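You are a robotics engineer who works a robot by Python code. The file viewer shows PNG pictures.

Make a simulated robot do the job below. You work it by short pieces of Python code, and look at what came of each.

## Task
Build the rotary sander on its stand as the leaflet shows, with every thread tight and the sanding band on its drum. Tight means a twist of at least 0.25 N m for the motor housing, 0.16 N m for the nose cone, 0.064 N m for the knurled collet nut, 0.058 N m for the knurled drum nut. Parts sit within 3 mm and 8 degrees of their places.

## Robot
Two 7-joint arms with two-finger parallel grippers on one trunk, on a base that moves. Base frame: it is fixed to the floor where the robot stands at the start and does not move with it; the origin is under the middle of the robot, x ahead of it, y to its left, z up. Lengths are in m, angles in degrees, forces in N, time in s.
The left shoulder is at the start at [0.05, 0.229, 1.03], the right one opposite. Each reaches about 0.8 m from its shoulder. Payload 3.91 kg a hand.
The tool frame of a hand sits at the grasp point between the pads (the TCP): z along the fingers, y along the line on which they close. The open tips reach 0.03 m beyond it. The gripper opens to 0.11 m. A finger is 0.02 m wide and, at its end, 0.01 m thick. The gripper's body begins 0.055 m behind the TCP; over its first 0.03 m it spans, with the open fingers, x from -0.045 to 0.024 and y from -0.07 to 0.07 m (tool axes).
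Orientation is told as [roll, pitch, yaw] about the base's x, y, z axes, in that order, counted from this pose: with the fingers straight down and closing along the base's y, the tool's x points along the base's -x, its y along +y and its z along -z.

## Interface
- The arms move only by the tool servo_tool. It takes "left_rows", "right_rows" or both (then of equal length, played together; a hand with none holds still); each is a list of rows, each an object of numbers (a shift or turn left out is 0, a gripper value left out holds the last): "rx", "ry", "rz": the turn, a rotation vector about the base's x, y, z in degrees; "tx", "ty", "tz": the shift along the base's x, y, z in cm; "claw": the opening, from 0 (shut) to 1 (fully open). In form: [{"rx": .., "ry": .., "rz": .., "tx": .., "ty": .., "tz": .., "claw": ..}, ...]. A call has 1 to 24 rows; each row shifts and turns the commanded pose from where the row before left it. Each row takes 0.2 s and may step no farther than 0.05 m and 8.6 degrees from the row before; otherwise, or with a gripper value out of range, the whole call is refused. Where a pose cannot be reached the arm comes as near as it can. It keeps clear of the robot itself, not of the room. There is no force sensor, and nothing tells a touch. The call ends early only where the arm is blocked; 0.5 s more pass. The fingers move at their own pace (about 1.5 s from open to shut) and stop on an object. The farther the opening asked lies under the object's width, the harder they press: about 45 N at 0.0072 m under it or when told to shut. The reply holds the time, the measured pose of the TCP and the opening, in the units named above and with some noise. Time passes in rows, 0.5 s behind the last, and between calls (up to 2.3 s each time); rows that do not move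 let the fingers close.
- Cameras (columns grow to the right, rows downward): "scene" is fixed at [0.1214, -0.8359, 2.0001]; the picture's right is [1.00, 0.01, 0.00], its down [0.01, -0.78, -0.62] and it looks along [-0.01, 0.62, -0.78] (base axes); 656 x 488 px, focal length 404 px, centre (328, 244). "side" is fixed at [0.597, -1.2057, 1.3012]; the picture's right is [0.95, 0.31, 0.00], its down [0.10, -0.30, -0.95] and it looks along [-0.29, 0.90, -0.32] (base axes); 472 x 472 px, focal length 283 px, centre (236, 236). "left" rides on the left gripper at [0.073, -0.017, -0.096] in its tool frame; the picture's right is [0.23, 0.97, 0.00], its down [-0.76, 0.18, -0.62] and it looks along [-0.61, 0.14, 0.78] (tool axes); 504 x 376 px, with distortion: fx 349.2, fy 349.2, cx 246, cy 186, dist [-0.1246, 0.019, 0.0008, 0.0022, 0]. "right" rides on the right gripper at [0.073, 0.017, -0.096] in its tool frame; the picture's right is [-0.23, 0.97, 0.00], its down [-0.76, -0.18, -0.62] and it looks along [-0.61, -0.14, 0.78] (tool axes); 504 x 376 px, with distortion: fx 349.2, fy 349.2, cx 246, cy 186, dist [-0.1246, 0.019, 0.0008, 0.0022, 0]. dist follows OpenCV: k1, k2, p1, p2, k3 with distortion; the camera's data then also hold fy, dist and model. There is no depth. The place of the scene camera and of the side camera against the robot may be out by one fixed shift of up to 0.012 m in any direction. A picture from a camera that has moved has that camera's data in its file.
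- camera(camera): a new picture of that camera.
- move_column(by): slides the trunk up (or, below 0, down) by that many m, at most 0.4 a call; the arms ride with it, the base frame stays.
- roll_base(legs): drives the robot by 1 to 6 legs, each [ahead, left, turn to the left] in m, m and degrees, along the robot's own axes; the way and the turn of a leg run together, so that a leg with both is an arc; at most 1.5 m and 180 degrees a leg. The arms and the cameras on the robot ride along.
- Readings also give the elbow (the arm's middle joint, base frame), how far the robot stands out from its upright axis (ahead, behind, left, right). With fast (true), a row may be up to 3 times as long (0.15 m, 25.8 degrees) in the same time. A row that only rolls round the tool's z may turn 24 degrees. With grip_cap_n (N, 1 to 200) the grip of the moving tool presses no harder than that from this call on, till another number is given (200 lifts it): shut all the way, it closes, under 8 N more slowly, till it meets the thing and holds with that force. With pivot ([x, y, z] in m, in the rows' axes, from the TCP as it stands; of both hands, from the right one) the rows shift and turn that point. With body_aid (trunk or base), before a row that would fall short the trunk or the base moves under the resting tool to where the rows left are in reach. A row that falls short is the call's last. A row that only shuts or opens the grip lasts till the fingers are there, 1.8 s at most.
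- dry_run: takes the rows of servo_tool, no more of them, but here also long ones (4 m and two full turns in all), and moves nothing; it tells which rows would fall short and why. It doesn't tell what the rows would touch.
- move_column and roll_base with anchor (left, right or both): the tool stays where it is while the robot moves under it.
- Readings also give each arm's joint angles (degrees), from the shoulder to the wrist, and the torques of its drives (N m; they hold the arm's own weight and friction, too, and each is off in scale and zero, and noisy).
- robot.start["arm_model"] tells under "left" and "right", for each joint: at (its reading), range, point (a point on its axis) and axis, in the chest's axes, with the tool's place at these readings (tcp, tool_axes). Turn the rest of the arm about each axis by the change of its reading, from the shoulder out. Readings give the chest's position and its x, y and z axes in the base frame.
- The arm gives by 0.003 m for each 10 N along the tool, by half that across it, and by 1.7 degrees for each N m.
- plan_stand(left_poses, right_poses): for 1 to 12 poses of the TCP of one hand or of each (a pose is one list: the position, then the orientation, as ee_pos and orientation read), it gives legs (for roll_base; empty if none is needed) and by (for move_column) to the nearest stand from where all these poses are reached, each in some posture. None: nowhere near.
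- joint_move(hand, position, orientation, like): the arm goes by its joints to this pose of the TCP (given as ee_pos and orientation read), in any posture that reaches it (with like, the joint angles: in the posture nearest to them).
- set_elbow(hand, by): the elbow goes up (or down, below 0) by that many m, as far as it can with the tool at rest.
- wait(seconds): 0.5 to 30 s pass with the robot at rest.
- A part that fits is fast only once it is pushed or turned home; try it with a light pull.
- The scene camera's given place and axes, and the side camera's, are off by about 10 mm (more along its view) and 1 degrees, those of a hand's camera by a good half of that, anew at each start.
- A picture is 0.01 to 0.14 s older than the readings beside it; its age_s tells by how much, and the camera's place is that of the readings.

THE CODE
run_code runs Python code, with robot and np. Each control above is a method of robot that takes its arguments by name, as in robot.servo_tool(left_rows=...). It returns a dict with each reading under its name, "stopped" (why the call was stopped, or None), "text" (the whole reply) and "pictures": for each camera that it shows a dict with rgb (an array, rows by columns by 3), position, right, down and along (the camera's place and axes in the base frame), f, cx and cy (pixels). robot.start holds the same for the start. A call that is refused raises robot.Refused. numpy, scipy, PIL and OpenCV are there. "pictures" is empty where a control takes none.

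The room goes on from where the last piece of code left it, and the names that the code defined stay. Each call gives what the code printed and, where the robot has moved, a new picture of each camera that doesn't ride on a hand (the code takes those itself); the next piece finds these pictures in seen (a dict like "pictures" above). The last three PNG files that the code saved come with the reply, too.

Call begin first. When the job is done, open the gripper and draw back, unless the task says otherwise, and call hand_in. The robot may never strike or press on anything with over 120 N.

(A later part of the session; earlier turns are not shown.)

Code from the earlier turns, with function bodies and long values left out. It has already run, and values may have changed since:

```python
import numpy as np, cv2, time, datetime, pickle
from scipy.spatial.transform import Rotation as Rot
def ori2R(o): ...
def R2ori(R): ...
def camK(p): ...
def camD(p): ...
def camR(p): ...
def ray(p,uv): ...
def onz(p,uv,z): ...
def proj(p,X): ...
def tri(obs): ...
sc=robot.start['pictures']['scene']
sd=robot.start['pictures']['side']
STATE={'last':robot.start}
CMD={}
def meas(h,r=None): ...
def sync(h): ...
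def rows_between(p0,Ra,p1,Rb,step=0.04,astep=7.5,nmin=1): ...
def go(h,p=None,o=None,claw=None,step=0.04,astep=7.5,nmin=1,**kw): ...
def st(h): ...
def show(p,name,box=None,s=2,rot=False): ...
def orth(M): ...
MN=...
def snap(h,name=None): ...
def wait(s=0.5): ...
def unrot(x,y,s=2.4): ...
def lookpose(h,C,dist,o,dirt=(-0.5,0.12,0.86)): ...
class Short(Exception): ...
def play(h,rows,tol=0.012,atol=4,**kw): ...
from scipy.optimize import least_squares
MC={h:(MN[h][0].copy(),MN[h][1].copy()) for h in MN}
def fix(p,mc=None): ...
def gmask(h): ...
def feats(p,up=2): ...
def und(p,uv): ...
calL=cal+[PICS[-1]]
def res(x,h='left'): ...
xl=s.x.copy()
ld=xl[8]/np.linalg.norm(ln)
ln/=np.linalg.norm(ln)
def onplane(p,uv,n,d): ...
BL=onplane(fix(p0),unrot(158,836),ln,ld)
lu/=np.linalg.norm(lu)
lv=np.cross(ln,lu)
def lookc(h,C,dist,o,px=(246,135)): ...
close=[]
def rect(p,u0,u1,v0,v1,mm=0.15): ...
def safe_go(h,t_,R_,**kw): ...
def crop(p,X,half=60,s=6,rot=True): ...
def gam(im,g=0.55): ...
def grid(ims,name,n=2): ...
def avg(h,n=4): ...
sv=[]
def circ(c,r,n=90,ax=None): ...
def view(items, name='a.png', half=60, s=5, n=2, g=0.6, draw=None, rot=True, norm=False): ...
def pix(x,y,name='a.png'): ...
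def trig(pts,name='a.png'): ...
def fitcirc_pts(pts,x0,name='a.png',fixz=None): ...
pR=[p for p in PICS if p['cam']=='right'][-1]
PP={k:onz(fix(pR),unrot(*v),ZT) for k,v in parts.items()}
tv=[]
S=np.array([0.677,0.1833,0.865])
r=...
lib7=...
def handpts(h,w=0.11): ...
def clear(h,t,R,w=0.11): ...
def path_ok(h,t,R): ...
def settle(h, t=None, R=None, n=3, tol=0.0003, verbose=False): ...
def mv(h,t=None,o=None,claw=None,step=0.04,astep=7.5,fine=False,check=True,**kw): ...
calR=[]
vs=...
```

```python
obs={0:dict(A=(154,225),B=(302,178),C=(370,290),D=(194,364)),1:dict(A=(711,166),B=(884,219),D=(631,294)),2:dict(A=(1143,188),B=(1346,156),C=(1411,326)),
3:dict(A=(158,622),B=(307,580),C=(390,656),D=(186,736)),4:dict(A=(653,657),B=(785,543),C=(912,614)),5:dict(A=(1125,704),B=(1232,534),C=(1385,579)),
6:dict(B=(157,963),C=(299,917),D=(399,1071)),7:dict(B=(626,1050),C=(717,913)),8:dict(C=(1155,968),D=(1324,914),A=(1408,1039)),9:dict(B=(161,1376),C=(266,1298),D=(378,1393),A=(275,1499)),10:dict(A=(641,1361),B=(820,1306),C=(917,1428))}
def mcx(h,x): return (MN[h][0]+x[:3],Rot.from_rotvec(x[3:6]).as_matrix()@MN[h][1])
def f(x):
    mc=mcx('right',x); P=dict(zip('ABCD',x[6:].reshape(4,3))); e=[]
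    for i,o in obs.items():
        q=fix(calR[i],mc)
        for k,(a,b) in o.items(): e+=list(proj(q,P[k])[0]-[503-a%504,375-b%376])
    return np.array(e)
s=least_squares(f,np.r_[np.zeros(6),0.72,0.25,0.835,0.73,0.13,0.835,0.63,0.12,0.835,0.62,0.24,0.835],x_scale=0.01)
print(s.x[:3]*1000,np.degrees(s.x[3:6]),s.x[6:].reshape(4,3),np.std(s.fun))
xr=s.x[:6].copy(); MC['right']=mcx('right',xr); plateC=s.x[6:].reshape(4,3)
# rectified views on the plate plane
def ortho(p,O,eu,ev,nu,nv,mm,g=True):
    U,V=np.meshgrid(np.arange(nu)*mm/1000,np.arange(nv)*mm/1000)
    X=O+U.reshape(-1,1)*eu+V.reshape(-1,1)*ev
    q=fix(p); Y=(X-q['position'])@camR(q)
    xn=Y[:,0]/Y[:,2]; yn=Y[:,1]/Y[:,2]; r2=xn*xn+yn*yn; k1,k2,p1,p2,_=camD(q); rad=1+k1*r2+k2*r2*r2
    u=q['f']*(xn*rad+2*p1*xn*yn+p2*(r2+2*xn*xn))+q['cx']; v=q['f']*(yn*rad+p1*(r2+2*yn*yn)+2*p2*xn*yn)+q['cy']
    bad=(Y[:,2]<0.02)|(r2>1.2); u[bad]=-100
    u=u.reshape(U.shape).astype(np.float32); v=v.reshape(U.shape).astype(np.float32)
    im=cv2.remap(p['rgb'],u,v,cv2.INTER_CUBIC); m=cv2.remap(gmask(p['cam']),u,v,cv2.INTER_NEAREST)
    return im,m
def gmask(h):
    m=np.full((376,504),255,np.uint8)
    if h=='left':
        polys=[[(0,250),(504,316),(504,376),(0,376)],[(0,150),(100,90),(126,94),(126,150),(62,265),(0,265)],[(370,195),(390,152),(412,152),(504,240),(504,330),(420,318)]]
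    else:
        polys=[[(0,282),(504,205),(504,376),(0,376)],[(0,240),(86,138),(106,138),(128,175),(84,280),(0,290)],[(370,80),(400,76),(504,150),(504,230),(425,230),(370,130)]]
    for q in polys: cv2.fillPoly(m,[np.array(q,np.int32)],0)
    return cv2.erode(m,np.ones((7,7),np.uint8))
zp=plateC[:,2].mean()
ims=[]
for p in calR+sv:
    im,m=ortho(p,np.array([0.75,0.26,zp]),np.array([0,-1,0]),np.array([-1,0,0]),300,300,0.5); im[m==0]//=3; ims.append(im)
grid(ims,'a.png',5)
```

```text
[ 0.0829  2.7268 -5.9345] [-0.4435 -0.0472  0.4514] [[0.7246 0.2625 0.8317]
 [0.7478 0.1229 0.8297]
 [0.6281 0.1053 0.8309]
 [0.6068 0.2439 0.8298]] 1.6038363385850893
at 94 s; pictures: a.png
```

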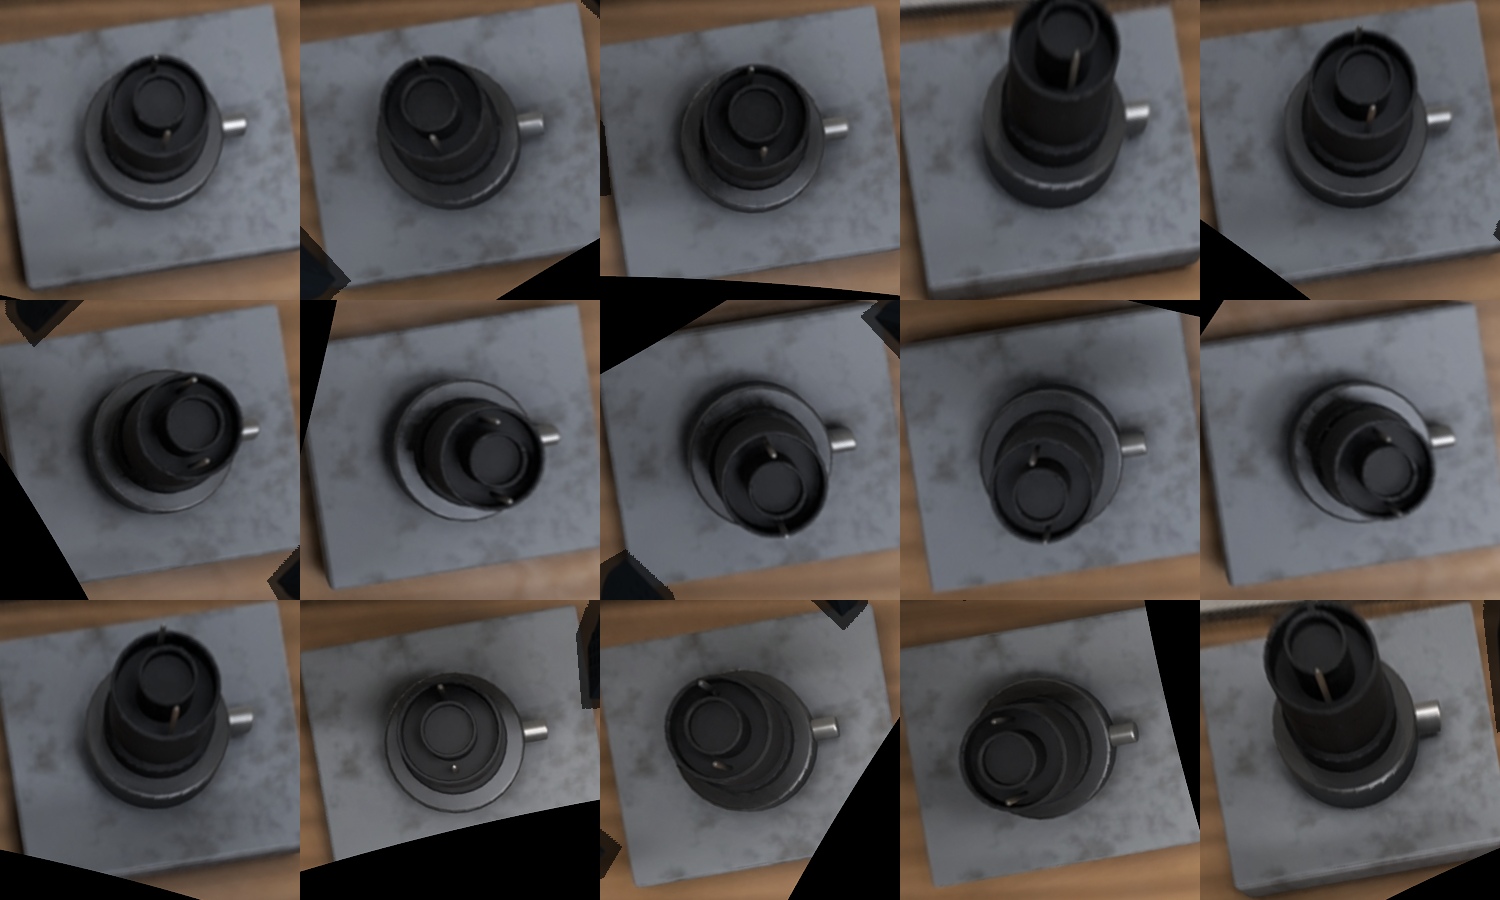

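```python
allv=calR+sv+calL+close
def hp(im):
    g=np.log(cv2.cvtColor(im,cv2.COLOR_RGB2GRAY).astype(np.float32)+5)
    return cv2.GaussianBlur(g,(0,0),1.2)-cv2.GaussianBlur(g,(0,0),8)
def ncc(ref,img,x,y,hw,sr):
    T=ref[y-hw:y+hw+1,x-hw:x+hw+1]; I=img[y-hw-sr:y+hw+sr+1,x-hw-sr:x+hw+sr+1]
    C=cv2.matchTemplate(I,T,cv2.TM_CCOEFF_NORMED); _,mx,_,(a,b)=cv2.minMaxLoc(C)
    if a in(0,2*sr) or b in(0,2*sr): return None
    dx=(C[b,a+1]-C[b,a-1])/2; dy=(C[b+1,a]-C[b-1,a])/2
    H=np.array([[C[b,a+1]+C[b,a-1]-2*mx,(C[b+1,a+1]+C[b-1,a-1]-C[b+1,a-1]-C[b-1,a+1])/4],[0,C[b+1,a]+C[b-1,a]-2*mx]]);H[1,0]=H[0,1]
    ev=np.linalg.eigvalsh(H)
    if ev[1]>=0 or ev[0]/ev[1]>5: return None
    d=-np.linalg.solve(H,[dx,dy])
    return a-sr+d[0],b-sr+d[1],mx
def tracks_on(views,O,eu,ev,nu,nv,mm,valid,hw,sr,stride,thr):
    ims=[];ms=[]
    for p in views:
        im,m=ortho(p,O,eu,ev,nu,nv,mm); m=(m>0)&valid(p)
        ims.append(hp(im)); ms.append(cv2.erode(m.astype(np.uint8),np.ones((2*hw+7,2*hw+7),np.uint8))>0)
    T=[]; n=np.cross(eu,ev)
    for y in range(hw+sr,nv-hw-sr-1,stride):
        for x in range(hw+sr,nu-hw-sr-1,stride):
            vi=[i for i in range(len(views)) if ms[i][y,x]]
            if len(vi)<3: continue
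            X=O+(x*eu+y*ev)*mm/1000
            sc_=[abs((fix(views[i])['position']-X)@n)/np.linalg.norm(fix(views[i])['position']-X)**2 for i in vi]
            r0=vi[int(np.argmax(sc_))]
            if ims[r0][y-hw:y+hw,x-hw:x+hw].std()<0.008: continue
            tr=[]
            for i in vi:
                m=ncc(ims[r0],ims[i],x,y,hw,sr)
                if m and m[2]>thr: tr.append((views[i],proj(fix(views[i]),X+(m[0]*eu+m[1]*ev)*mm/1000)[0]))
            if len(tr)>=3: T.append((X,tr))
    return T
Op=np.array([0.76,0.28,zp]); eu=np.array([0,-1.,0]); ev=np.array([-1.,0,0])
U,V=np.meshgrid(np.arange(380)*0.0005,np.arange(340)*0.0005); XP=Op+U[...,None]*eu+V[...,None]*ev
plm=np.zeros(U.shape,np.uint8); cen=plateC.mean(0)
cv2.fillPoly(plm,[np.array([[((cen+(c-cen)*0.97)-Op)@eu*2000,((cen+(c-cen)*0.97)-Op)@ev*2000] for c in plateC]).astype(np.int32)],1)
def validp(p):
    m=plm>0; c=fix(p)['position']
    for z,r_,off in [(0.832,0.036,0),(0.842,0.036,0),(0.852,0.027,0),(0.865,0.025,0),(0.873,0.02,0),(0.838,0.01,-0.04)]:
        Q=XP+(c-XP)*((z-zp)/(c[2]-zp)); m=m&(np.hypot(Q[...,0]-S[0]+off*0.16,Q[...,1]-S[1]-off)>r_)
    return m
T1=tracks_on(calR+sv,Op,eu,ev,380,340,0.5,validp,13,8,10,0.8)
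def validl(p):
    m=np.ones((570,810),bool)
    if p['tcp'][0][2]<1.0 and not any(p is c for c in close): m[520:]=False
    return m
T2=tracks_on(allv,BL+lu*0.007+lv*0.007,lu,lv,810,570,0.5,validl,13,6,22,0.88)
print(len(T1),len(T2),[sum(any(q is p for q,_ in tr) for X,tr in T1+T2) for p in allv])
from scipy.sparse import lil_matrix
def BA(T,views,st_=0.0003,sr_=0.1):
    idx={id(p):i for i,p in enumerate(views)}
    vi=np.array([idx[id(p)] for X,tr in T for p,uv in tr]); pi=np.array([k for k,(X,tr) in enumerate(T) for _ in tr])
    ob=np.array([und(p,uv)[0] for X,tr in T for p,uv in tr]); nv=len(views)
    X=np.array([X for X,tr in T])
    def cams(x):
        mc={'left':mcx('left',x[:6]),'right':mcx('right',x[6:12])}; d=x[12:].reshape(nv,6); C=[];Rr=[]
        for i,p in enumerate(views):
            R=Rot.from_rotvec(d[i,3:]).as_matrix()@p['tcp'][1]; C.append(p['tcp'][0]+d[i,:3]+R@mc[p['cam']][0]); Rr.append(R@mc[p['cam']][1])
        return np.array(C),np.array(Rr),d
    w=np.ones(len(vi))
    def f(x,ret=False):
        C,Rr,d=cams(x); D=np.einsum('nij,nj->ni',Rr[vi],np.c_[ob,np.ones(len(ob))]); D/=np.linalg.norm(D,axis=1)[:,None]
        M=(np.eye(3)-D[:,:,None]*D[:,None,:])*(w**2/np.sum((X[pi]-C[vi])**2,1))[:,None,None]
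        A=np.tile(np.eye(3)*1e-3,(len(T),1,1)); b=X*1e-3; np.add.at(A,pi,M); np.add.at(b,pi,np.einsum('nij,nj->ni',M,C[vi]))
        P=np.linalg.solve(A,b[...,None])[...,0]; Y=np.einsum('ni,nij->nj',P[pi]-C[vi],Rr[vi]); e=(Y[:,:2]/Y[:,2:]-ob)*349
        if ret: return e,P,d
        return np.r_[(e*w[:,None]).ravel()/0.4,(d[:,:3]/st_).ravel(),(np.degrees(d[:,3:])/sr_).ravel()]
    x=np.r_[xl[:6],xr,np.zeros(6*nv)]
    for it in range(3):
        s=least_squares(f,x,x_scale=0.001,max_nfev=4); x=s.x; e,P,d=f(x,True); n_=np.linalg.norm(e,axis=1); w=1/np.sqrt(1+(n_/0.4)**2)
    print('med px',np.median(n_),'sd',np.sqrt(np.diag(np.linalg.inv(s.jac.T@s.jac)))[:12]*1000)
    return x,P,d
t0=time.time(); x,P,d=BA(T1+T2,allv); print(time.time()-t0)
print(x[:3]*1000,np.degrees(x[3:6]),x[6:9]*1000,np.degrees(x[9:12]))
print(np.c_[d[:,:3]*1000,np.degrees(d[:,3:])].round(2))
print(P[:len(T1),2].mean(),P[:len(T1),2].std())
```

```text
137 476 [92, 87, 99, 114, 72, 85, 80, 74, 60, 88, 87, 70, 64, 59, 111, 359, 315, 314, 340, 307, 341, 342, 312, 341, 322, 98, 129, 108, 106, 108, 88, 77, 90, 63]
med px 0.09021007634652056 sd [0.1935 0.1912 0.2835 0.6454 0.7257 0.7071 0.2485 0.2582 0.3378 1.0035 1.0456 1.0727]
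13.884445190429688
[ 0.0356 -6.0135  6.0453] [ 0.2756 -0.1084 -0.1291] [-1.6111  2.1124 -0.0408] [ 0.0201 -0.2571 -0.1756]
[[-0.28 -0.42  0.17 -0.1   0.03 -0.04]
 [-0.81  0.81 -0.18  0.16  0.17  0.03]
 [ 0.05 -0.05  1.1  -0.03 -0.01  0.03]
 [ 0.54 -0.71  0.33 -0.1  -0.09 -0.07]
 [ 0.21 -0.14 -1.32 -0.02  0.08 -0.05]
 [ 0.44  0.58  0.57  0.01 -0.05  0.02]
 [ 0.17 -0.14 -0.12 -0.04 -0.07 -0.03]
 [-0.18  0.29  0.4   0.03  0.01 -0.04]
 [ 0.32  0.49 -0.53  0.06 -0.11  0.02]
 [-0.25 -0.37  0.3  -0.07  0.05  0.05]
 [-0.25  0.51 -0.53  0.07  0.03  0.06]
 [ 0.12  1.12  0.05  0.14  0.05  0.11]
 [-0.27 -0.19 -0.22 -0.03  0.05  0.07]
 [-0.33 -0.3  -0.05 -0.04  0.09 -0.03]
 [ 0.49 -0.24  0.07  0.02 -0.09 -0.06]
 [ 0.79 -0.29  0.06  0.03 -0.04  0.  ]
 [-0.12 -0.15  0.44  0.01  0.01  0.01]
 [-0.42 -0.07  0.17  0.06  0.01  0.05]
 [-0.31 -0.13  0.65 -0.1  -0.06 -0.07]
 [ 0.24 -0.27 -0.57  0.03  0.05 -0.03]
 [ 0.56  0.04 -0.31  0.06 -0.02  0.03]
 [-0.3  -0.09  0.02 -0.    0.05 -0.03]
 [ 0.35  0.1  -0.05 -0.04 -0.04 -0.02]
 [-0.65 -0.21  0.02 -0.04 -0.05 -0.07]
 [-0.15 -0.02  0.4   0.08 -0.08 -0.04]
 [-0.29  0.16 -1.24  0.    0.13 -0.01]
 [-0.96 -0.53 -0.37 -0.04  0.1  -0.1 ]
 [ 0.15 -0.63  1.16  0.05 -0.06 -0.04]
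 [-0.17  1.04 -0.16  0.02  0.04  0.11]
 [ 0.52  0.09 -0.64 -0.09  0.03 -0.05]
 [ 0.2   0.37  0.26  0.01 -0.03  0.02]
 [ 0.17  0.26  0.22  0.   -0.04  0.02]
 [-0.17 -0.57  0.11 -0.04  0.   -0.04]
 [ 0.59 -0.32 -0.21 -0.05 -0.03 -0.02]]
0.8332842162680499 0.000336726877331486
at 94 s; pictures: none, as the robot has not moved
```

```python
xl6=x[:6].copy(); xr=x[6:12].copy(); MC['left']=mcx('left',xl6); MC['right']=mcx('right',xr)
for i,p in enumerate(allv):
    p.setdefault('tcp0',p['tcp']); p['tcp']=(p['tcp0'][0]+d[i,:3],Rot.from_rotvec(d[i,3:]).as_matrix()@p['tcp0'][1])
zp=float(np.median(P[:len(T1),2])); PL=P[len(T1):]
c_=np.median(PL,0)
for it in range(3):
    good=np.abs((PL-c_)@ln-np.median((PL-c_)@ln))<0.0015; c_=PL[good].mean(0); n_=np.linalg.svd(PL[good]-c_)[2][2]; ln=n_*np.sign(n_@ln)
ld=ln@c_; lu=np.cross([0,0,1],ln); lu/=np.linalg.norm(lu); lv=np.cross(ln,lu); BL=BL-ln*(BL@ln-ld); print(zp,ln,ld,BL)
Op=np.array([0.76,0.28,zp]); XP=Op+U[...,None]*eu+V[...,None]*ev
def mkmap(views,O,eu,ev,nu,nv,mm,valid):
    A=np.zeros((nv,nu));Wt=A.copy(); n=np.cross(eu,ev); Xc=O+(eu*nu+ev*nv)*mm/2000
    for p in views:
        im,m=ortho(p,O,eu,ev,nu,nv,mm); m=cv2.erode(((m>0)&valid(p)).astype(np.uint8),np.ones((5,5),np.uint8))
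        c=fix(p)['position']-Xc; w=(abs(c@n)/np.linalg.norm(c)**2)**2*cv2.GaussianBlur(cv2.erode(m,np.ones((9,9),np.uint8)).astype(np.float32),(0,0),3)*m
        A+=hp(im)*w; Wt+=w
    return dict(O=O,eu=eu,ev=ev,nu=nu,nv=nv,mm=mm,im=(A/(Wt+1e-6)).astype(np.float32),m=Wt>0.5)
mapP=mkmap(calR+sv,Op,eu,ev,380,340,0.5,validp)
mapL=mkmap(allv,BL+lu*0.007+lv*0.007,lu,lv,810,570,0.5,validl)
MAPS=[(mapP,10),(mapL,20)]
def locate(p,maps=None,st_=0.0007,sr_=0.1,verbose=True,thr=0.75):
    p.setdefault('tcp0',p['tcp']); p['tcp']=p['tcp0']; X=[];uv=[];cnt=[]
    for M,stride in (maps or MAPS):
        im,m=ortho(p,M['O'],M['eu'],M['ev'],M['nu'],M['nv'],M['mm']); hw,sr=12,7
        m=cv2.erode(((m>0)&M['m']).astype(np.uint8),np.ones((2*hw+3,2*hw+3),np.uint8))>0; I=hp(im); k=0
        for y in range(hw+sr,M['nv']-hw-sr-1,stride):
            for x in range(hw+sr,M['nu']-hw-sr-1,stride):
                if not m[y,x] or M['im'][y-hw:y+hw,x-hw:x+hw].std()<0.008: continue
                r=ncc(M['im'],I,x,y,hw,sr)
                if r and r[2]>thr:
                    X.append(M['O']+(x*M['eu']+y*M['ev'])*M['mm']/1000); uv.append(X[-1]+(r[0]*M['eu']+r[1]*M['ev'])*M['mm']/1000); k+=1
        cnt.append(k)
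    if len(X)<6: print('locate: too few',cnt); return None
    X=np.array(X); ob=und(p,proj(fix(p),np.array(uv))); t0,R0_=p['tcp0']; mc=MC[p['cam']]
    def f(d):
        R=Rot.from_rotvec(d[3:]).as_matrix()@R0_; Y=(X-(t0+d[:3]+R@mc[0]))@(R@mc[1])
        return np.r_[((Y[:,:2]/Y[:,2:]-ob)*349).ravel()/0.25,d[:3]/st_,np.degrees(d[3:])/sr_]
    s=least_squares(f,np.zeros(6),x_scale=0.001); s=least_squares(f,s.x,x_scale=0.001,loss='cauchy',f_scale=1.5)
    p['tcp']=(t0+s.x[:3],Rot.from_rotvec(s.x[3:]).as_matrix()@R0_)
    if verbose: print(' loc',cnt,'corr mm',(s.x[:3]*1000).round(2),'deg',np.degrees(s.x[3:]).round(2),'med px',(np.median(np.abs(s.fun[:-6]))*0.25).round(2),'->',p['tcp'][0].round(5))
    return p['tcp']
mv('right',[0.66,0.185,0.93],[0,0,0])
base=None
for dm in [(0,0,0),(0,0,0),(0.5,0,0),(0.5,0,0),(0,0.5,0),(0,0.5,0),(-1,-1,0),(0,0,-1),(0,0,-5),(0,0,-10),(0,0,16),(0,0,0)]:
    if any(dm): play('right',[dict(tx=dm[0]/10,ty=dm[1]/10,tz=dm[2]/10),{}])
    else: wait(1)
    p=avg('right',2); t=locate(p,verbose=False)
    if base is None: base=(CMD['right'][0].copy(),t[0].copy(),meas('right')[0],np.array(STATE['last']['chest position']))
    print(dm,'cmd',((CMD['right'][0]-base[0])*1000).round(2),'vis',((t[0]-base[1])*1000).round(2),'read',((meas('right')[0]-base[1])*1000).round(2),'chest',((STATE['last']['chest position']-base[3])*1000).round(1),'ori',R2ori(t[1]).round(2),R2ori(p['tcp0'][1]).round(2))
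```

```text
0.8332665034573474 [-0.8613 -0.0949  0.4992] -0.2629148295226647 [0.7257 0.5167 0.8236]
(0, 0, 0) cmd [0. 0. 0.] vis [0. 0. 0.] read [-1.77  0.88 -1.86] chest [0. 0. 0.] ori [0.06 0.03 0.02] [0.05 0.1  0.02]
(0, 0, 0) cmd [0. 0. 0.] vis [-0.   -0.05 -0.06] read [-1.77  0.88 -1.96] chest [0. 0. 0.] ori [0.09 0.04 0.05] [0.05 0.1  0.02]
(0.5, 0, 0) cmd [0.5 0.  0. ] vis [ 0.75 -0.82 -0.09] read [-0.37 -0.42 -1.16] chest [0. 0. 0.] ori [0.12 0.08 0.08] [0.17 0.19 0.12]
(0.5, 0, 0) cmd [1. 0. 0.] vis [ 1.02 -1.07 -0.1 ] read [-0.27 -0.52 -1.16] chest [0. 0. 0.] ori [0.1  0.04 0.06] [0.18 0.18 0.11]
(0, 0.5, 0) cmd [1.  0.5 0. ] vis [ 2.1  -0.04 -1.14] read [ 1.93  0.28 -0.76] chest [0.1 0.1 0. ] ori [0.05 0.02 0.03] [0.03 0.03 0.04]
(0, 0.5, 0) cmd [1. 1. 0.] vis [ 1.91  0.03 -1.12] read [ 1.73  0.28 -0.76] chest [0. 0. 0.] ori [0.06 0.02 0.05] [0.04 0.03 0.06]
(-1, -1, 0) cmd [-0.  0.  0.] vis [ 0.47 -1.1  -0.99] read [-0.57 -1.32 -2.46] chest [0. 0. 0.] ori [0.02 0.07 0.02] [0.08 0.1  0.02]
(0, 0, -1) cmd [-0.  0. -1.] vis [ 0.36 -1.33 -1.1 ] read [-0.57 -1.42 -2.46] chest [0. 0. 0.] ori [0.03 0.05 0.02] [0.07 0.12 0.01]
(0, 0, -5) cmd [-0.  0. -6.] vis [ 0.3  -1.39 -4.77] read [-0.17 -1.12 -5.06] chest [0.1 0.  0. ] ori [ 0.08  0.06 -0.  ] [ 0.07  0.09 -0.  ]
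(0, 0, -10) cmd [ -0.   0. -16.] vis [  0.38  -1.17 -15.62] read [ -0.77  -0.82 -16.16] chest [0.1 0.  0. ] ori [0.03 0.06 0.04] [ 0.04  0.09 -0.05]
(0, 0, 16) cmd [-0.  0.  0.] vis [ 0.3  -1.2   0.41] read [-0.87 -1.22 -0.06] chest [0.1 0.  0. ] ori [0.04 0.07 0.04] [ 0.02  0.14 -0.  ]
(0, 0, 0) cmd [-0.  0.  0.] vis [ 0.34 -1.22  0.47] read [-0.87 -1.22  0.04] chest [0. 0. 0.] ori [0.07 0.09 0.04] [0.03 0.14 0.01]
at 103 s; pictures: scene, side
```

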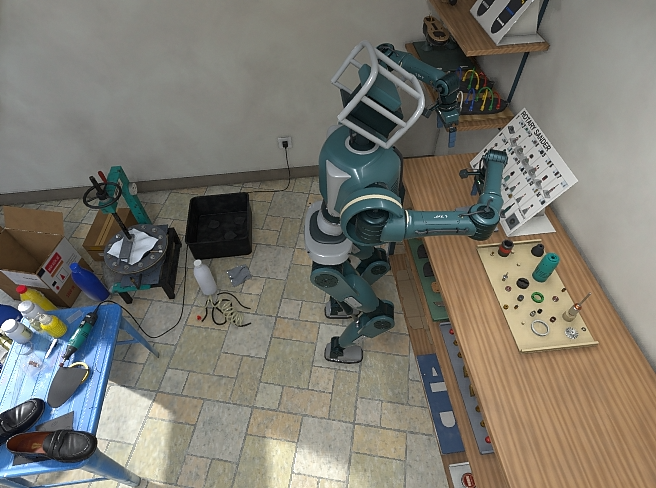

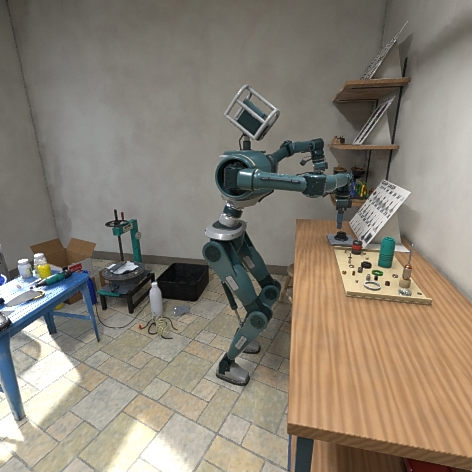

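```python
def test(seq,up):
    base=None
    for dm in seq:
        play('right',[dict(tx=dm[0]/10+up[0],ty=dm[1]/10+up[1],tz=up[2]),{},dict(tx=-up[0],ty=-up[1],tz=-up[2]),{}])
        p=avg('right',2); t=locate(p,verbose=False)
        if base is None: base=(CMD['right'][0].copy(),t[0].copy())
        print(dm,'cmd',((CMD['right'][0]-base[0])*1000).round(2),'vis-cmd',((t[0]-base[1]-CMD['right'][0]+base[0])*1000).round(2),'read-vis',((meas('right')[0]-t[0])*1000).round(2),STATE['last']['right_joint angles'])
seq=[(0,0),(0,0),(0.5,0),(0.5,0),(0,0.5),(0,0.5),(-0.4,0),(0,-0.4),(-0.6,-0.6)]
test(seq,(0,0,1.5)); print(); test(seq,(0.4,0.6,1.5))
```

```text
(0, 0) cmd [0. 0. 0.] vis-cmd [0. 0. 0.] read-vis [-1.28  0.67 -1.81] [86.2, 1.0, -90.0, 71.6, -93.4, 88.8, -109.5]
(0, 0) cmd [0. 0. 0.] vis-cmd [-0.08 -0.52  0.74] read-vis [-1.    1.49 -1.15] [86.3, 1.0, -90.0, 71.6, -93.4, 88.9, -109.5]
(0.5, 0) cmd [0.5 0.  0. ] vis-cmd [-0.04  1.19  0.26] read-vis [-0.43 -0.01 -1.97] [86.2, 0.6, -90.1, 71.2, -93.4, 88.7, -109.6]
(0.5, 0) cmd [1. 0. 0.] vis-cmd [-0.42  0.68 -0.06] read-vis [-1.06 -0.01 -0.95] [86.2, 0.8, -90.1, 71.3, -93.3, 88.7, -109.6]
(0, 0.5) cmd [1.  0.5 0. ] vis-cmd [0.39 0.23 0.02] read-vis [-0.77  0.44 -1.23] [86.3, 0.6, -90.1, 71.0, -93.3, 88.7, -109.8]
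(0, 0.5) cmd [1. 1. 0.] vis-cmd [ 0.61 -0.16  0.08] read-vis [-0.79  0.23 -1.09] [86.3, 0.6, -90.1, 70.9, -93.3, 88.7, -109.8]
(-0.4, 0) cmd [0.6 1.  0. ] vis-cmd [-0.53  0.48  0.32] read-vis [-0.95  0.89 -1.53] [86.3, 0.6, -90.2, 71.2, -93.2, 88.7, -109.5]
(0, -0.4) cmd [0.6 0.6 0. ] vis-cmd [-0.51  0.4  -0.55] read-vis [-1.27  0.17 -0.47] [86.3, 0.7, -90.3, 71.3, -93.2, 88.6, -109.5]
(-0.6, -0.6) cmd [-0.  0.  0.] vis-cmd [-1.6   1.08  0.79] read-vis [-0.67  0.49 -1.4 ] [86.4, 0.9, -90.2, 71.9, -93.1, 88.7, -109.1]

(0, 0) cmd [0. 0. 0.] vis-cmd [0. 0. 0.] read-vis [-2.43  0.99 -0.87] [86.5, 1.0, -90.2, 72.0, -93.0, 88.7, -109.1]
(0, 0) cmd [0. 0. 0.] vis-cmd [-0.29  0.91 -0.95] read-vis [-0.54 -0.12 -0.71] [86.4, 0.9, -90.3, 72.0, -93.1, 88.6, -109.0]
(0.5, 0) cmd [0.5 0.  0. ] vis-cmd [ 1.56 -0.26 -0.58] read-vis [-0.8  -0.06 -0.99] [86.5, 0.9, -90.3, 71.6, -93.0, 88.6, -109.4]
(0.5, 0) cmd [1. 0. 0.] vis-cmd [ 0.92  0.97 -0.38] read-vis [-1.35  1.31 -0.68] [86.6, 0.6, -90.3, 71.3, -92.9, 88.6, -109.4]
(0, 0.5) cmd [1.  0.5 0. ] vis-cmd [ 1.39  1.53 -1.81] read-vis [-2.92  0.46 -1.36] [86.5, 0.4, -90.4, 71.0, -93.0, 88.4, -109.5]
(0, 0.5) cmd [1. 1. 0.] vis-cmd [ 1.07  1.31 -1.9 ] read-vis [-2.81  0.58 -1.47] [86.5, 0.4, -90.5, 71.0, -93.0, 88.4, -109.5]
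(-0.4, 0) cmd [0.6 1.  0. ] vis-cmd [ 0.51  1.86 -1.1 ] read-vis [-0.94  0.22 -1.57] [86.6, 0.4, -90.5, 71.2, -92.9, 88.5, -109.3]
(0, -0.4) cmd [0.6 0.6 0. ] vis-cmd [ 0.09 -0.07 -0.73] read-vis [-0.72  0.05 -1.64] [86.6, 0.8, -90.5, 71.8, -92.8, 88.4, -109.2]
(-0.6, -0.6) cmd [-0. -0.  0.] vis-cmd [ 1.37  0.81 -0.27] read-vis [-2.31  0.88 -1.1 ] [86.7, 0.7, -90.5, 71.5, -92.8, 88.5, -109.4]
at 122 s; pictures: scene, side
```

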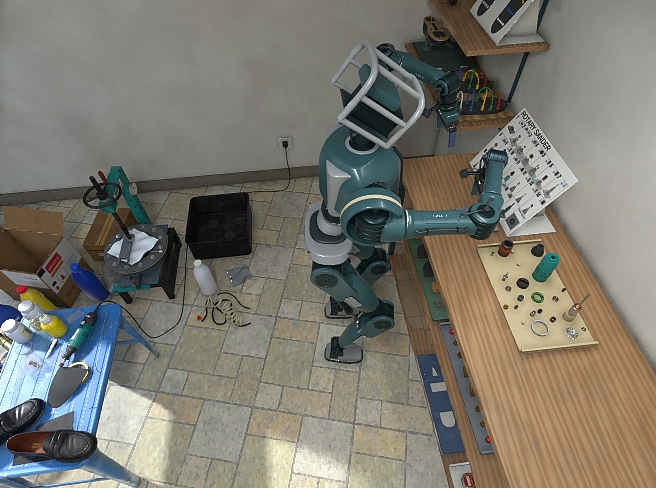

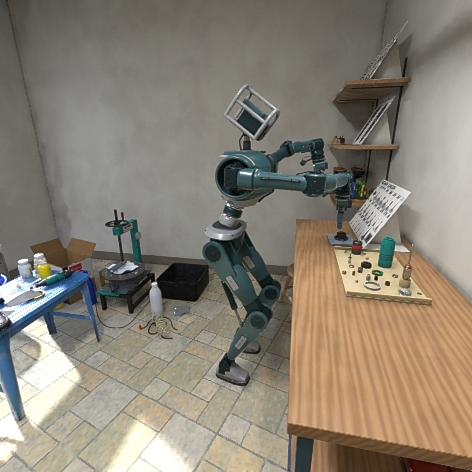

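```python
def test2(seq,zeros=1):
    p=avg('right',2); t=locate(p,verbose=False); base=(CMD['right'][0].copy(),t[0].copy(),p['tcp0'][0])
    for dm in seq:
        play('right',[dict(tx=dm[0]/10,ty=dm[1]/10,tz=dm[2]/10)]+[{}]*zeros)
        p=avg('right',2); t=locate(p,verbose=False)
        print(dm,'cmd',((CMD['right'][0]-base[0])*1000).round(2),'vis',((t[0]-base[1])*1000).round(2),'read',((p['tcp0'][0]-base[2])*1000).round(2),STATE['last']['right_joint angles'])
t0=time.time()
test2([(0.3,0,0)]*7+[(0,0,0)]*2+[(0,0.3,0)]*7+[(0,0,-1)]*8+[(-0.3,0,0)]*6,zeros=1)
print(time.time()-t0)
```

```text
(0.3, 0, 0) cmd [0.3 0.  0. ] vis [ 0.08 -0.34 -0.19] read [ 0.07 -0.06 -0.01] [86.7, 0.7, -90.5, 71.5, -92.8, 88.5, -109.4]
(0.3, 0, 0) cmd [0.6 0.  0. ] vis [ 0.16 -0.41 -0.12] read [ 0.17 -0.07 -0.01] [86.7, 0.7, -90.5, 71.5, -92.8, 88.5, -109.4]
(0.3, 0, 0) cmd [0.9 0.  0. ] vis [ 0.12 -0.37 -0.14] read [ 0.17  0.04 -0.01] [86.7, 0.7, -90.5, 71.5, -92.8, 88.5, -109.4]
(0.3, 0, 0) cmd [1.2 0.  0. ] vis [ 0.12 -0.32 -0.12] read [ 0.07  0.04 -0.01] [86.7, 0.7, -90.5, 71.5, -92.8, 88.5, -109.4]
(0.3, 0, 0) cmd [1.5 0.  0. ] vis [ 1.2  -0.47 -1.05] read [ 0.82 -0.09 -1.11] [86.6, 0.7, -90.5, 71.1, -92.8, 88.4, -109.6]
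(0.3, 0, 0) cmd [1.8 0.  0. ] vis [ 1.06 -0.38 -1.13] read [ 0.63  0.03 -1.11] [86.6, 0.6, -90.5, 71.2, -92.8, 88.4, -109.6]
(0.3, 0, 0) cmd [2.1 0.  0. ] vis [ 1.06 -0.37 -1.1 ] read [ 0.63  0.03 -1.11] [86.6, 0.6, -90.5, 71.2, -92.8, 88.4, -109.6]
(0, 0, 0) cmd [2.1 0.  0. ] vis [ 1.09 -0.48 -1.1 ] read [ 0.63  0.03 -1.1 ] [86.6, 0.7, -90.5, 71.2, -92.8, 88.4, -109.6]
(0, 0, 0) cmd [2.1 0.  0. ] vis [ 1.11 -0.28 -1.47] read [-0.4  -0.97 -1.97] [86.6, 0.7, -90.6, 71.2, -92.9, 88.3, -109.6]
(0, 0.3, 0) cmd [2.1 0.3 0. ] vis [ 1.21 -0.3  -2.15] read [-0.41 -0.98 -1.98] [86.5, 0.6, -90.6, 71.1, -92.9, 88.3, -109.6]
(0, 0.3, 0) cmd [2.1 0.6 0. ] vis [ 1.14 -0.18 -2.03] read [-0.41 -0.97 -1.98] [86.5, 0.6, -90.6, 71.1, -92.9, 88.3, -109.6]
(0, 0.3, 0) cmd [2.1 0.9 0. ] vis [ 1.13  0.11 -1.62] read [ 0.35  1.42 -1.35] [86.6, 0.5, -90.5, 71.0, -92.8, 88.4, -109.6]
(0, 0.3, 0) cmd [2.1 1.2 0. ] vis [ 1.14  0.77 -0.96] read [ 0.27  1.44 -1.24] [86.6, 0.5, -90.5, 71.0, -92.8, 88.4, -109.6]
(0, 0.3, 0) cmd [2.1 1.5 0. ] vis [ 1.07  0.8  -0.96] read [ 0.27  1.45 -1.24] [86.6, 0.5, -90.5, 71.0, -92.8, 88.4, -109.6]
(0, 0.3, 0) cmd [2.1 1.8 0. ] vis [ 1.09  0.73 -0.98] read [ 0.26  1.45 -1.35] [86.6, 0.5, -90.5, 71.0, -92.8, 88.4, -109.6]
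(0, 0.3, 0) cmd [2.1 2.1 0. ] vis [ 1.85  1.22 -1.08] read [ 1.13  2.33 -1.22] [86.6, 0.3, -90.5, 70.7, -92.8, 88.4, -109.8]
(0, 0, -1) cmd [ 2.1  2.1 -1. ] vis [ 0.88  1.32 -1.62] read [ 0.28  1.27 -1.58] [86.6, 0.4, -90.6, 71.0, -92.9, 88.3, -109.5]
(0, 0, -1) cmd [ 2.1  2.1 -2. ] vis [ 0.71  1.22 -2.72] read [-0.3   1.53 -3.21] [86.5, 0.4, -90.7, 71.0, -92.9, 88.2, -109.5]
(0, 0, -1) cmd [ 2.1  2.1 -3. ] vis [ 0.81  1.96 -3.25] read [-0.2   2.1  -3.08] [86.4, 0.2, -90.7, 70.7, -92.9, 88.2, -109.6]
(0, 0, -1) cmd [ 2.1  2.1 -4. ] vis [ 1.    2.02 -4.18] read [ 0.95  1.08 -3.91] [86.3, 0.2, -90.8, 70.7, -93.0, 88.1, -109.6]
(0, 0, -1) cmd [ 2.1  2.1 -5. ] vis [ 0.92  2.04 -5.38] read [-1.16  2.72 -6.65] [86.2, 0.2, -90.8, 70.7, -93.1, 88.0, -109.6]
(0, 0, -1) cmd [ 2.1  2.1 -6. ] vis [ 0.97  1.38 -6.89] read [ 1.01  0.65 -7.6 ] [86.1, 0.4, -90.9, 70.8, -93.2, 87.9, -109.6]
(0, 0, -1) cmd [ 2.1  2.1 -7. ] vis [ 0.99  1.64 -8.1 ] read [ 0.42  1.92 -8.68] [86.0, 0.2, -91.0, 70.6, -93.2, 87.8, -109.6]
(0, 0, -1) cmd [ 2.1  2.1 -8. ] vis [ 1.05  2.02 -9.31] read [ 0.62  2.13 -8.79] [85.9, 0.2, -91.1, 70.6, -93.3, 87.7, -109.7]
(-0.3, 0, 0) cmd [ 1.8  2.1 -8. ] vis [ 1.02  2.06 -9.17] read [ 0.62  2.15 -8.69] [85.9, 0.2, -91.1, 70.6, -93.3, 87.7, -109.7]
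(-0.3, 0, 0) cmd [ 1.5  2.1 -8. ] vis [ 1.04  2.02 -9.07] read [ 0.63  2.15 -8.69] [85.9, 0.2, -91.1, 70.6, -93.3, 87.7, -109.7]
(-0.3, 0, 0) cmd [ 1.2  2.1 -8. ] vis [ 0.23  2.19 -9.09] read [-0.37  2.97 -8.78] [85.9, 0.2, -91.1, 70.9, -93.3, 87.7, -109.4]
(-0.3, 0, 0) cmd [ 0.9  2.1 -8. ] vis [ 0.01  2.04 -9.11] read [-0.19  2.83 -8.78] [85.9, 0.3, -91.1, 70.9, -93.3, 87.7, -109.5]
(-0.3, 0, 0) cmd [ 0.6  2.1 -8. ] vis [-0.    2.08 -9.14] read [-0.2   2.82 -8.79] [85.9, 0.3, -91.1, 70.9, -93.3, 87.7, -109.5]
(-0.3, 0, 0) cmd [ 0.3  2.1 -8. ] vis [-0.    1.99 -9.16] read [-0.2   2.83 -8.79] [85.9, 0.3, -91.1, 70.9, -93.3, 87.7, -109.5]
63.79884743690491
at 137 s; pictures: scene, side
```

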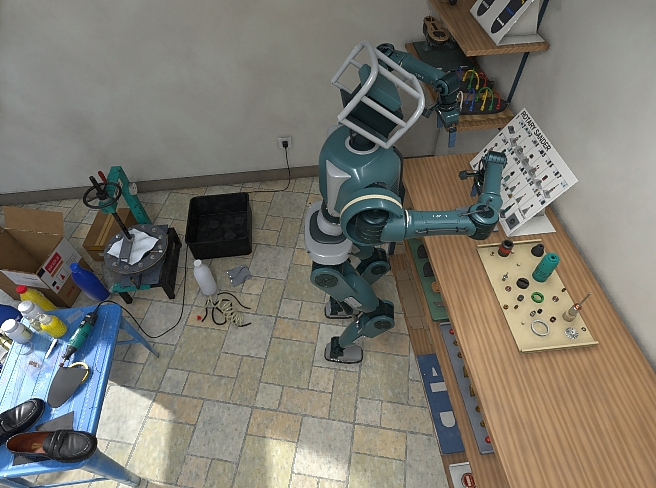

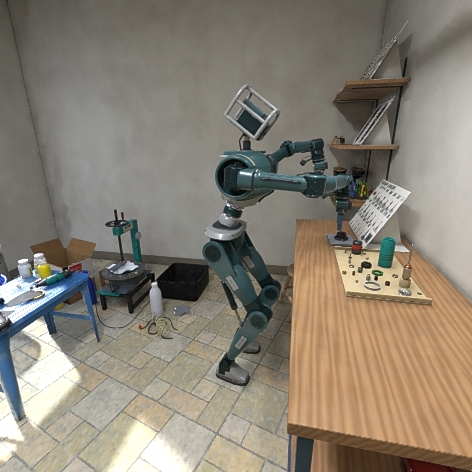

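```python
def toolcam(p):
    q=dict(p); m=MC[p['cam']]; q['position']=m[0]; q['right'],q['down'],q['along']=m[1].T; q['cam']='tool'; return q
mv('right',[0.64,0.16,0.98],[0,0,0])
fp=[]
for c in (1.0,0.5,0.2,0.0):
    play('right',[dict(claw=c)]); wait(0.5); print(STATE['last']['right_gripper_width']); fp.append(avg('right',3))
def ftips(w): 
    return [np.array([[x,s_*w/2,z] for x in(-0.01,0.01) for z in (0.03,)]) for s_ in(-1,1)]
view([(toolcam(p),(0,0,0.025)) for p in fp[1:]]+[(toolcam(fp[0]),(0,0.055,0.025))],half=100,s=3.5,draw=lambda p:ftips(p['w']))
```

```text
0.1101
0.0555
0.0221
0.0002
at 143 s; pictures: scene, side, a.png
```

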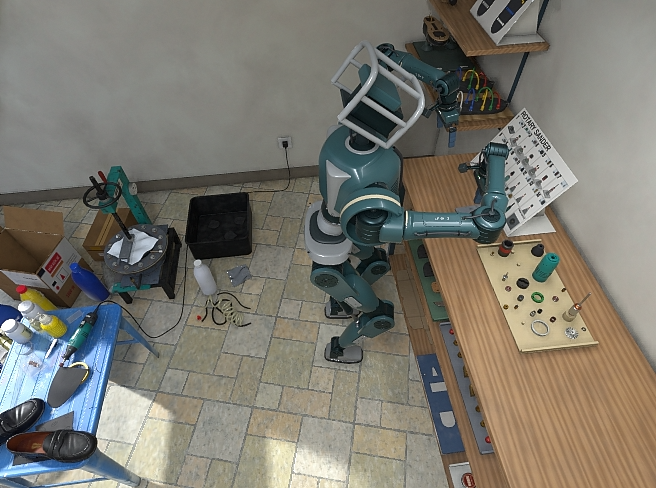

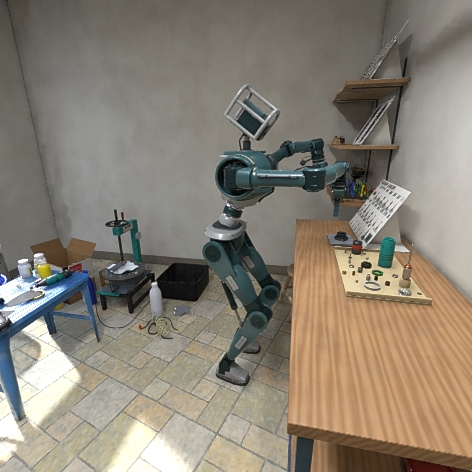

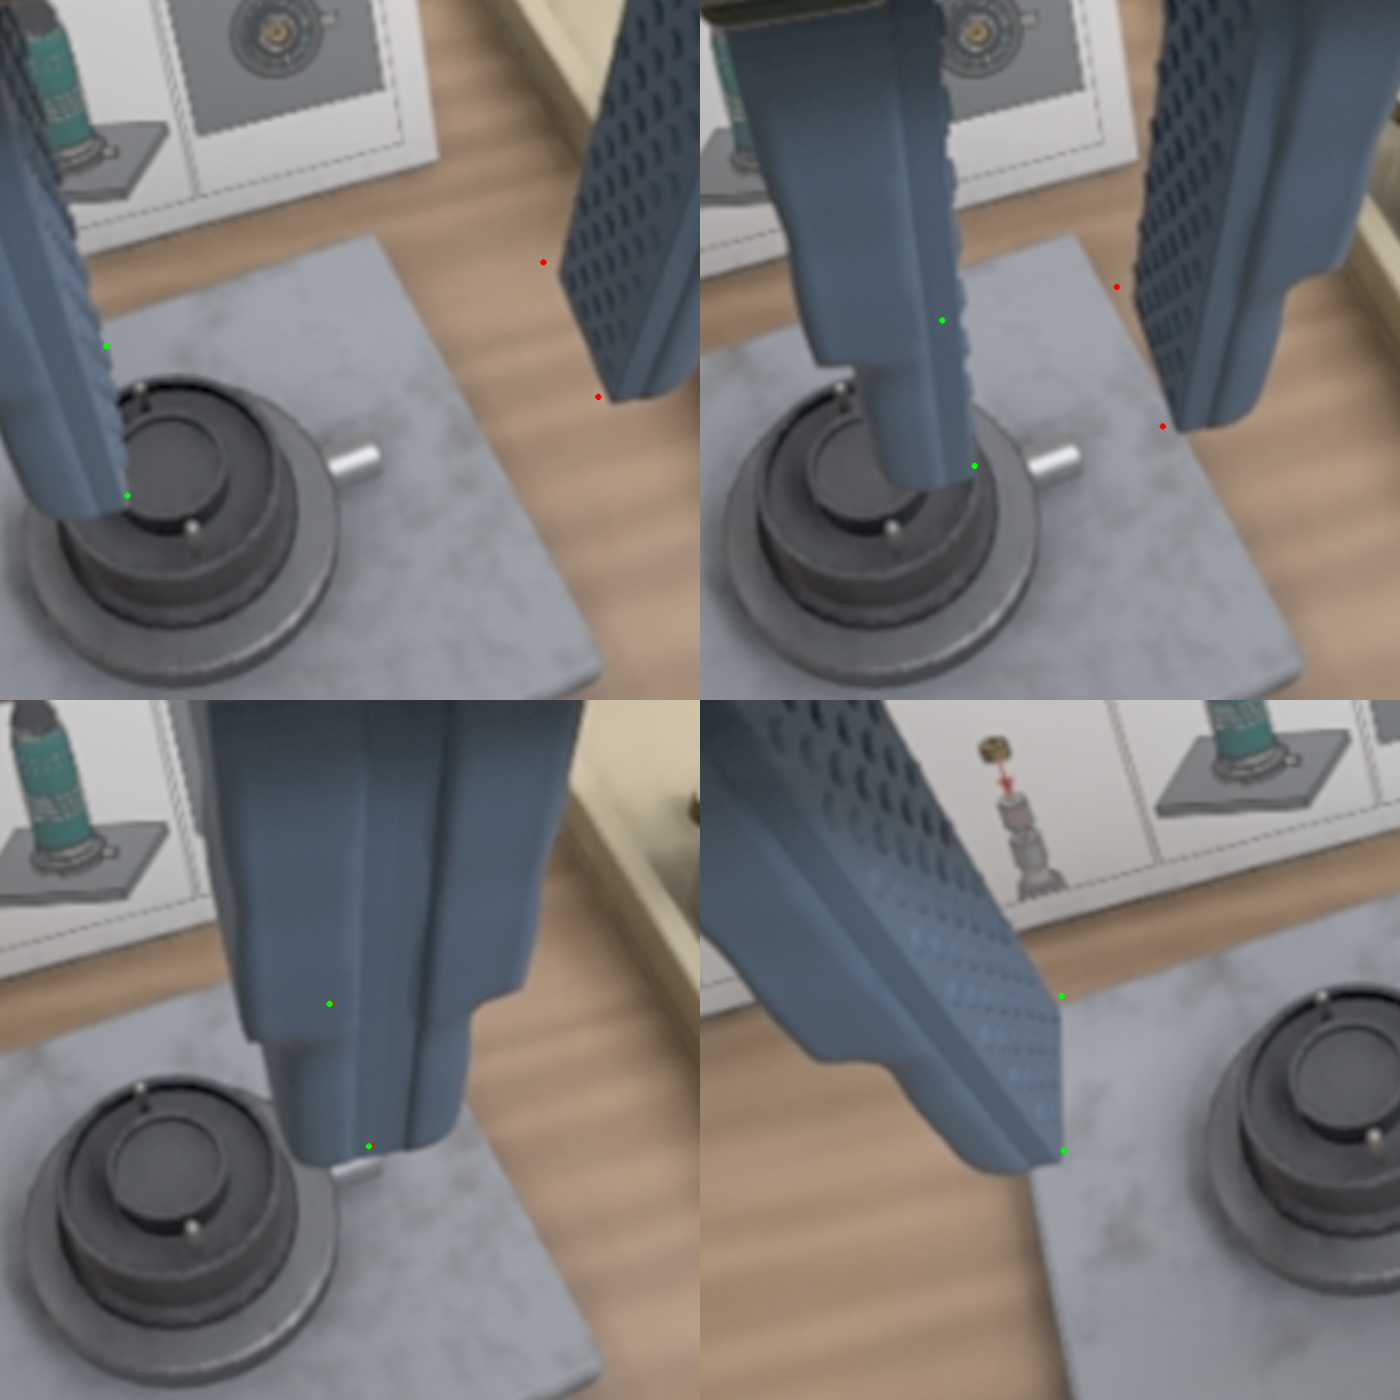

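```python
it=[]
for p in fp[:3]:
    for s_ in (1,-1): it.append((toolcam(p),(0.002,s_*p['w']/2,0.03)))
view(it,half=30,s=8,n=3,norm=True,g=0.7)
```

```text
at 143 s; pictures: a.png
```

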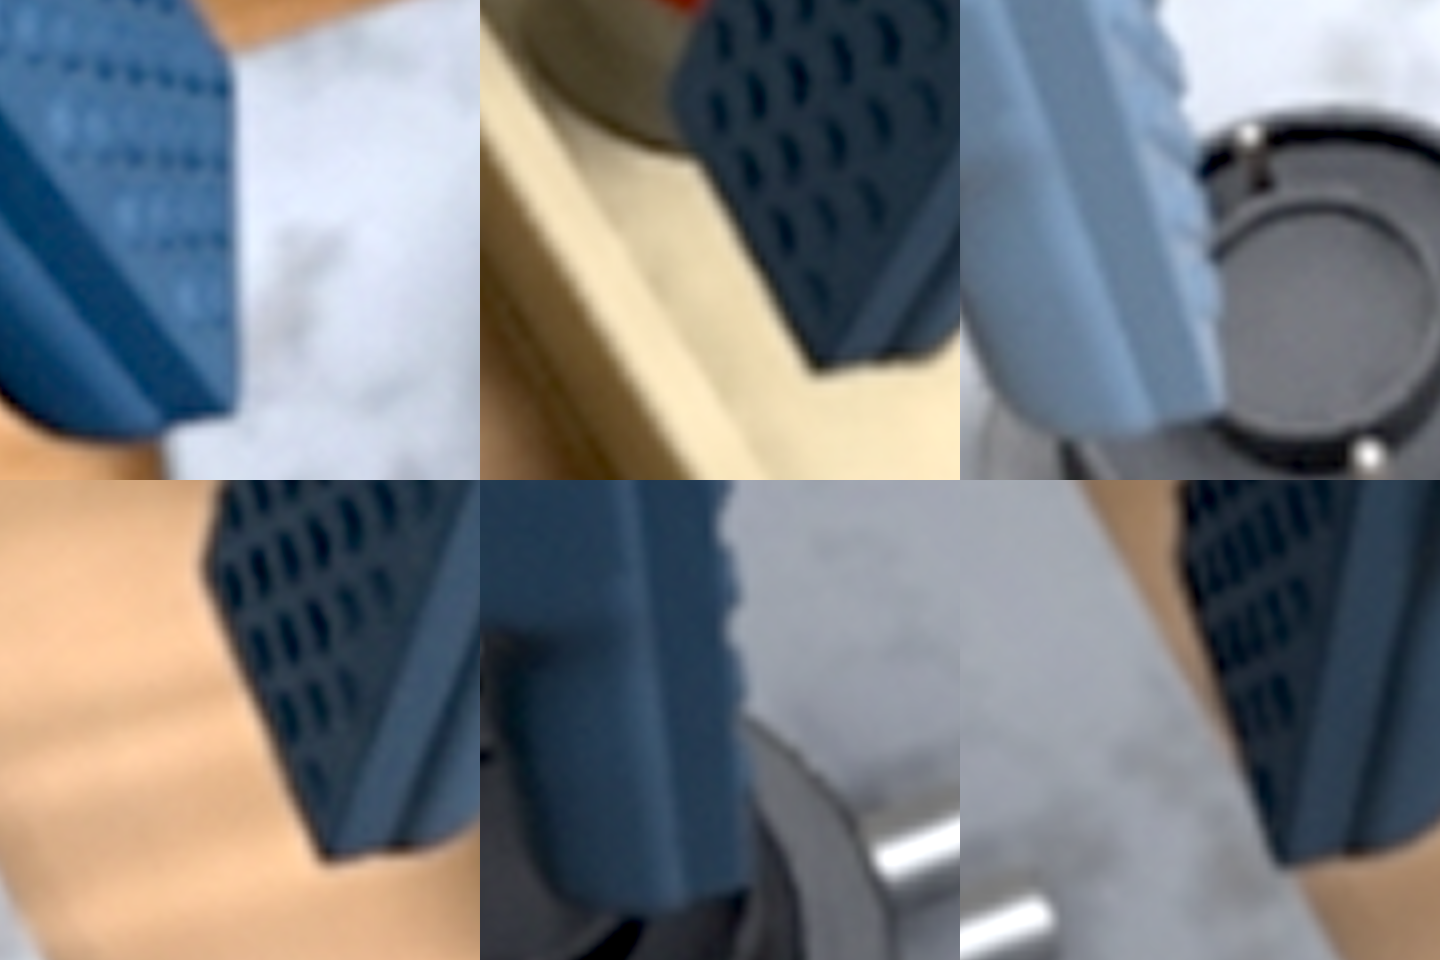

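```python
ob=[((239,413),1,1),((234,62),1,-1),((816,377),-1,1),((665,100),-1,-1),((1228,412),1,1),((326,866),-1,1),((201,572),-1,-1),((750,888),1,1),((1282,870),-1,1),((1175,560),-1,-1)]
def f(x):
    e=[]
    for xy,s_,a in ob:
        q,uv=pix(*xy); e+=list(proj(q,[x[0]+a*x[3],x[1]+s_*(q['w']/2+x[4]),x[2]])[0]-uv)
    return np.array(e)
s=least_squares(f,[0,0,0.03,0.01,0],x_scale=0.001); print(s.x*1000,s.fun.round(2))
play('right',[dict(claw=1.0)])
# re-derive part places with the calibrated camera
for p in tv+[pR]: p.setdefault('tcp0',p['tcp'])
def u28(x,y): return (503-((x+.5)/2.8-.5),279-((y+.5)/2.8-.5))
feat={'green':[(606,359),(902,297)],'holder':[(438,473),(770,403),(1019,345)],'bearB':[(523,650),(880,566),(1146,486)],'bearA':[(598,222),(864,174),(1058,153)],'dnut':[(809,695),(1155,596),(1400,503)],'cnut':[(651,512),(987,432),(1227,364)],'mandrel':[(341,656),(771,558),(1085,456)],'brushB':[(790,567),(1123,480),(1357,404)],'brushA':[(497,148),(759,103)],'chuck':[(833,394),None,(1337,271)],'nose':[None,(295,199),(546,162)],'collet':[None,(336,737),(657,653)],'peg2':[(169,497),(500,434),(764,376)],'peg1':[(969,510),(1260,430)]}
for k,v in feat.items():
    X,e=tri([(fix(tv[i]),u28(*a)) for i,a in enumerate(v) if a]); print(k,X,(e*1000).round(1)); PP[k]=X
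feat2={'ring':((968,368),(711,552)),'drum':((775,345),(619,542)),'band':((836,253),(651,497)),'fan':((921,149),(698,441)),'washer':((848,93),(663,407))}
for k,(a,b) in feat2.items():
    X,e=tri([(fix(tv[0]),u28(*a)),(fix(pR),unrot(*b))]); print(k,X,(e*1000).round(1),onz(fix(tv[0]),u28(*a),0.835)); PP[k]=X
print('armtop',tri([(fix(pR),unrot(621,297)),(sc,(590,294)),(sd,(412.5,244))]))
print('housingtop',tri([(fix(pR),unrot(372,427)),(sc,(553,257.5)),(sd,(388,238))]))
```

```text
[ 1.4924 -0.7048 30.5295  9.7006  0.8858] [-0.4  -0.34 -0.34 -0.87 -0.   -0.06 -0.    0.5   0.88  0.24 -0.1  -0.05 -0.17  0.69 -0.27  0.29  0.34 -0.22  0.03 -0.1 ]
green [ 0.8003 -0.1684  0.827 ] [0.2 0.2]
holder [ 0.7654 -0.1138  0.8373] [0.7 1.5 0.9]
bearB [ 0.7111 -0.1315  0.8315] [0.8 1.7 1. ]
bearA [ 0.8553 -0.1739  0.8309] [0.8 1.5 0.8]
dnut [ 0.6826 -0.2017  0.8347] [0.8 1.6 1.3]
cnut [ 0.7381 -0.1718  0.8424] [0.7 1.4 1. ]
mandrel [ 0.7045 -0.0964  0.8728] [0.6 1.  0.7]
brushB [ 0.7143 -0.205   0.8413] [0.6 1.4 0.9]
brushA [ 0.8963 -0.1428  0.8357] [0.5 0.5]
chuck [ 0.7614 -0.2312  0.8455] [0.3 0.3]
nose [0.8511 0.0205 0.8701] [0.6 0.6]
collet [0.6927 0.0145 0.8458] [0.4 0.4]
peg2 [ 0.775  -0.0331  0.8348] [0.8 1.7 1. ]
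peg1 [ 0.7238 -0.2639  0.8264] [0.3 0.3]
ring [ 0.7662 -0.2778  0.837 ] [1.1 1.1] [ 0.766  -0.2783  0.835 ]
drum [ 0.7893 -0.2214  0.835 ] [0.7 0.7] [ 0.7884 -0.2214  0.835 ]
band [ 0.8207 -0.2513  0.835 ] [0.4 0.4] [ 0.8202 -0.2514  0.835 ]
fan [ 0.8603 -0.2968  0.8367] [0.5 0.5] [ 0.8613 -0.2978  0.835 ]
washer [ 0.9052 -0.2831  0.8283] [0.8 0.8] [ 0.8974 -0.2806  0.835 ]
armtop (array([ 0.864 , -0.2291,  0.9925]), array([0.0127, 0.0142, 0.0061]))
housingtop (array([ 0.8246, -0.0764,  0.9588]), array([0.0126, 0.0157, 0.0055]))
at 145 s; pictures: scene, side
```

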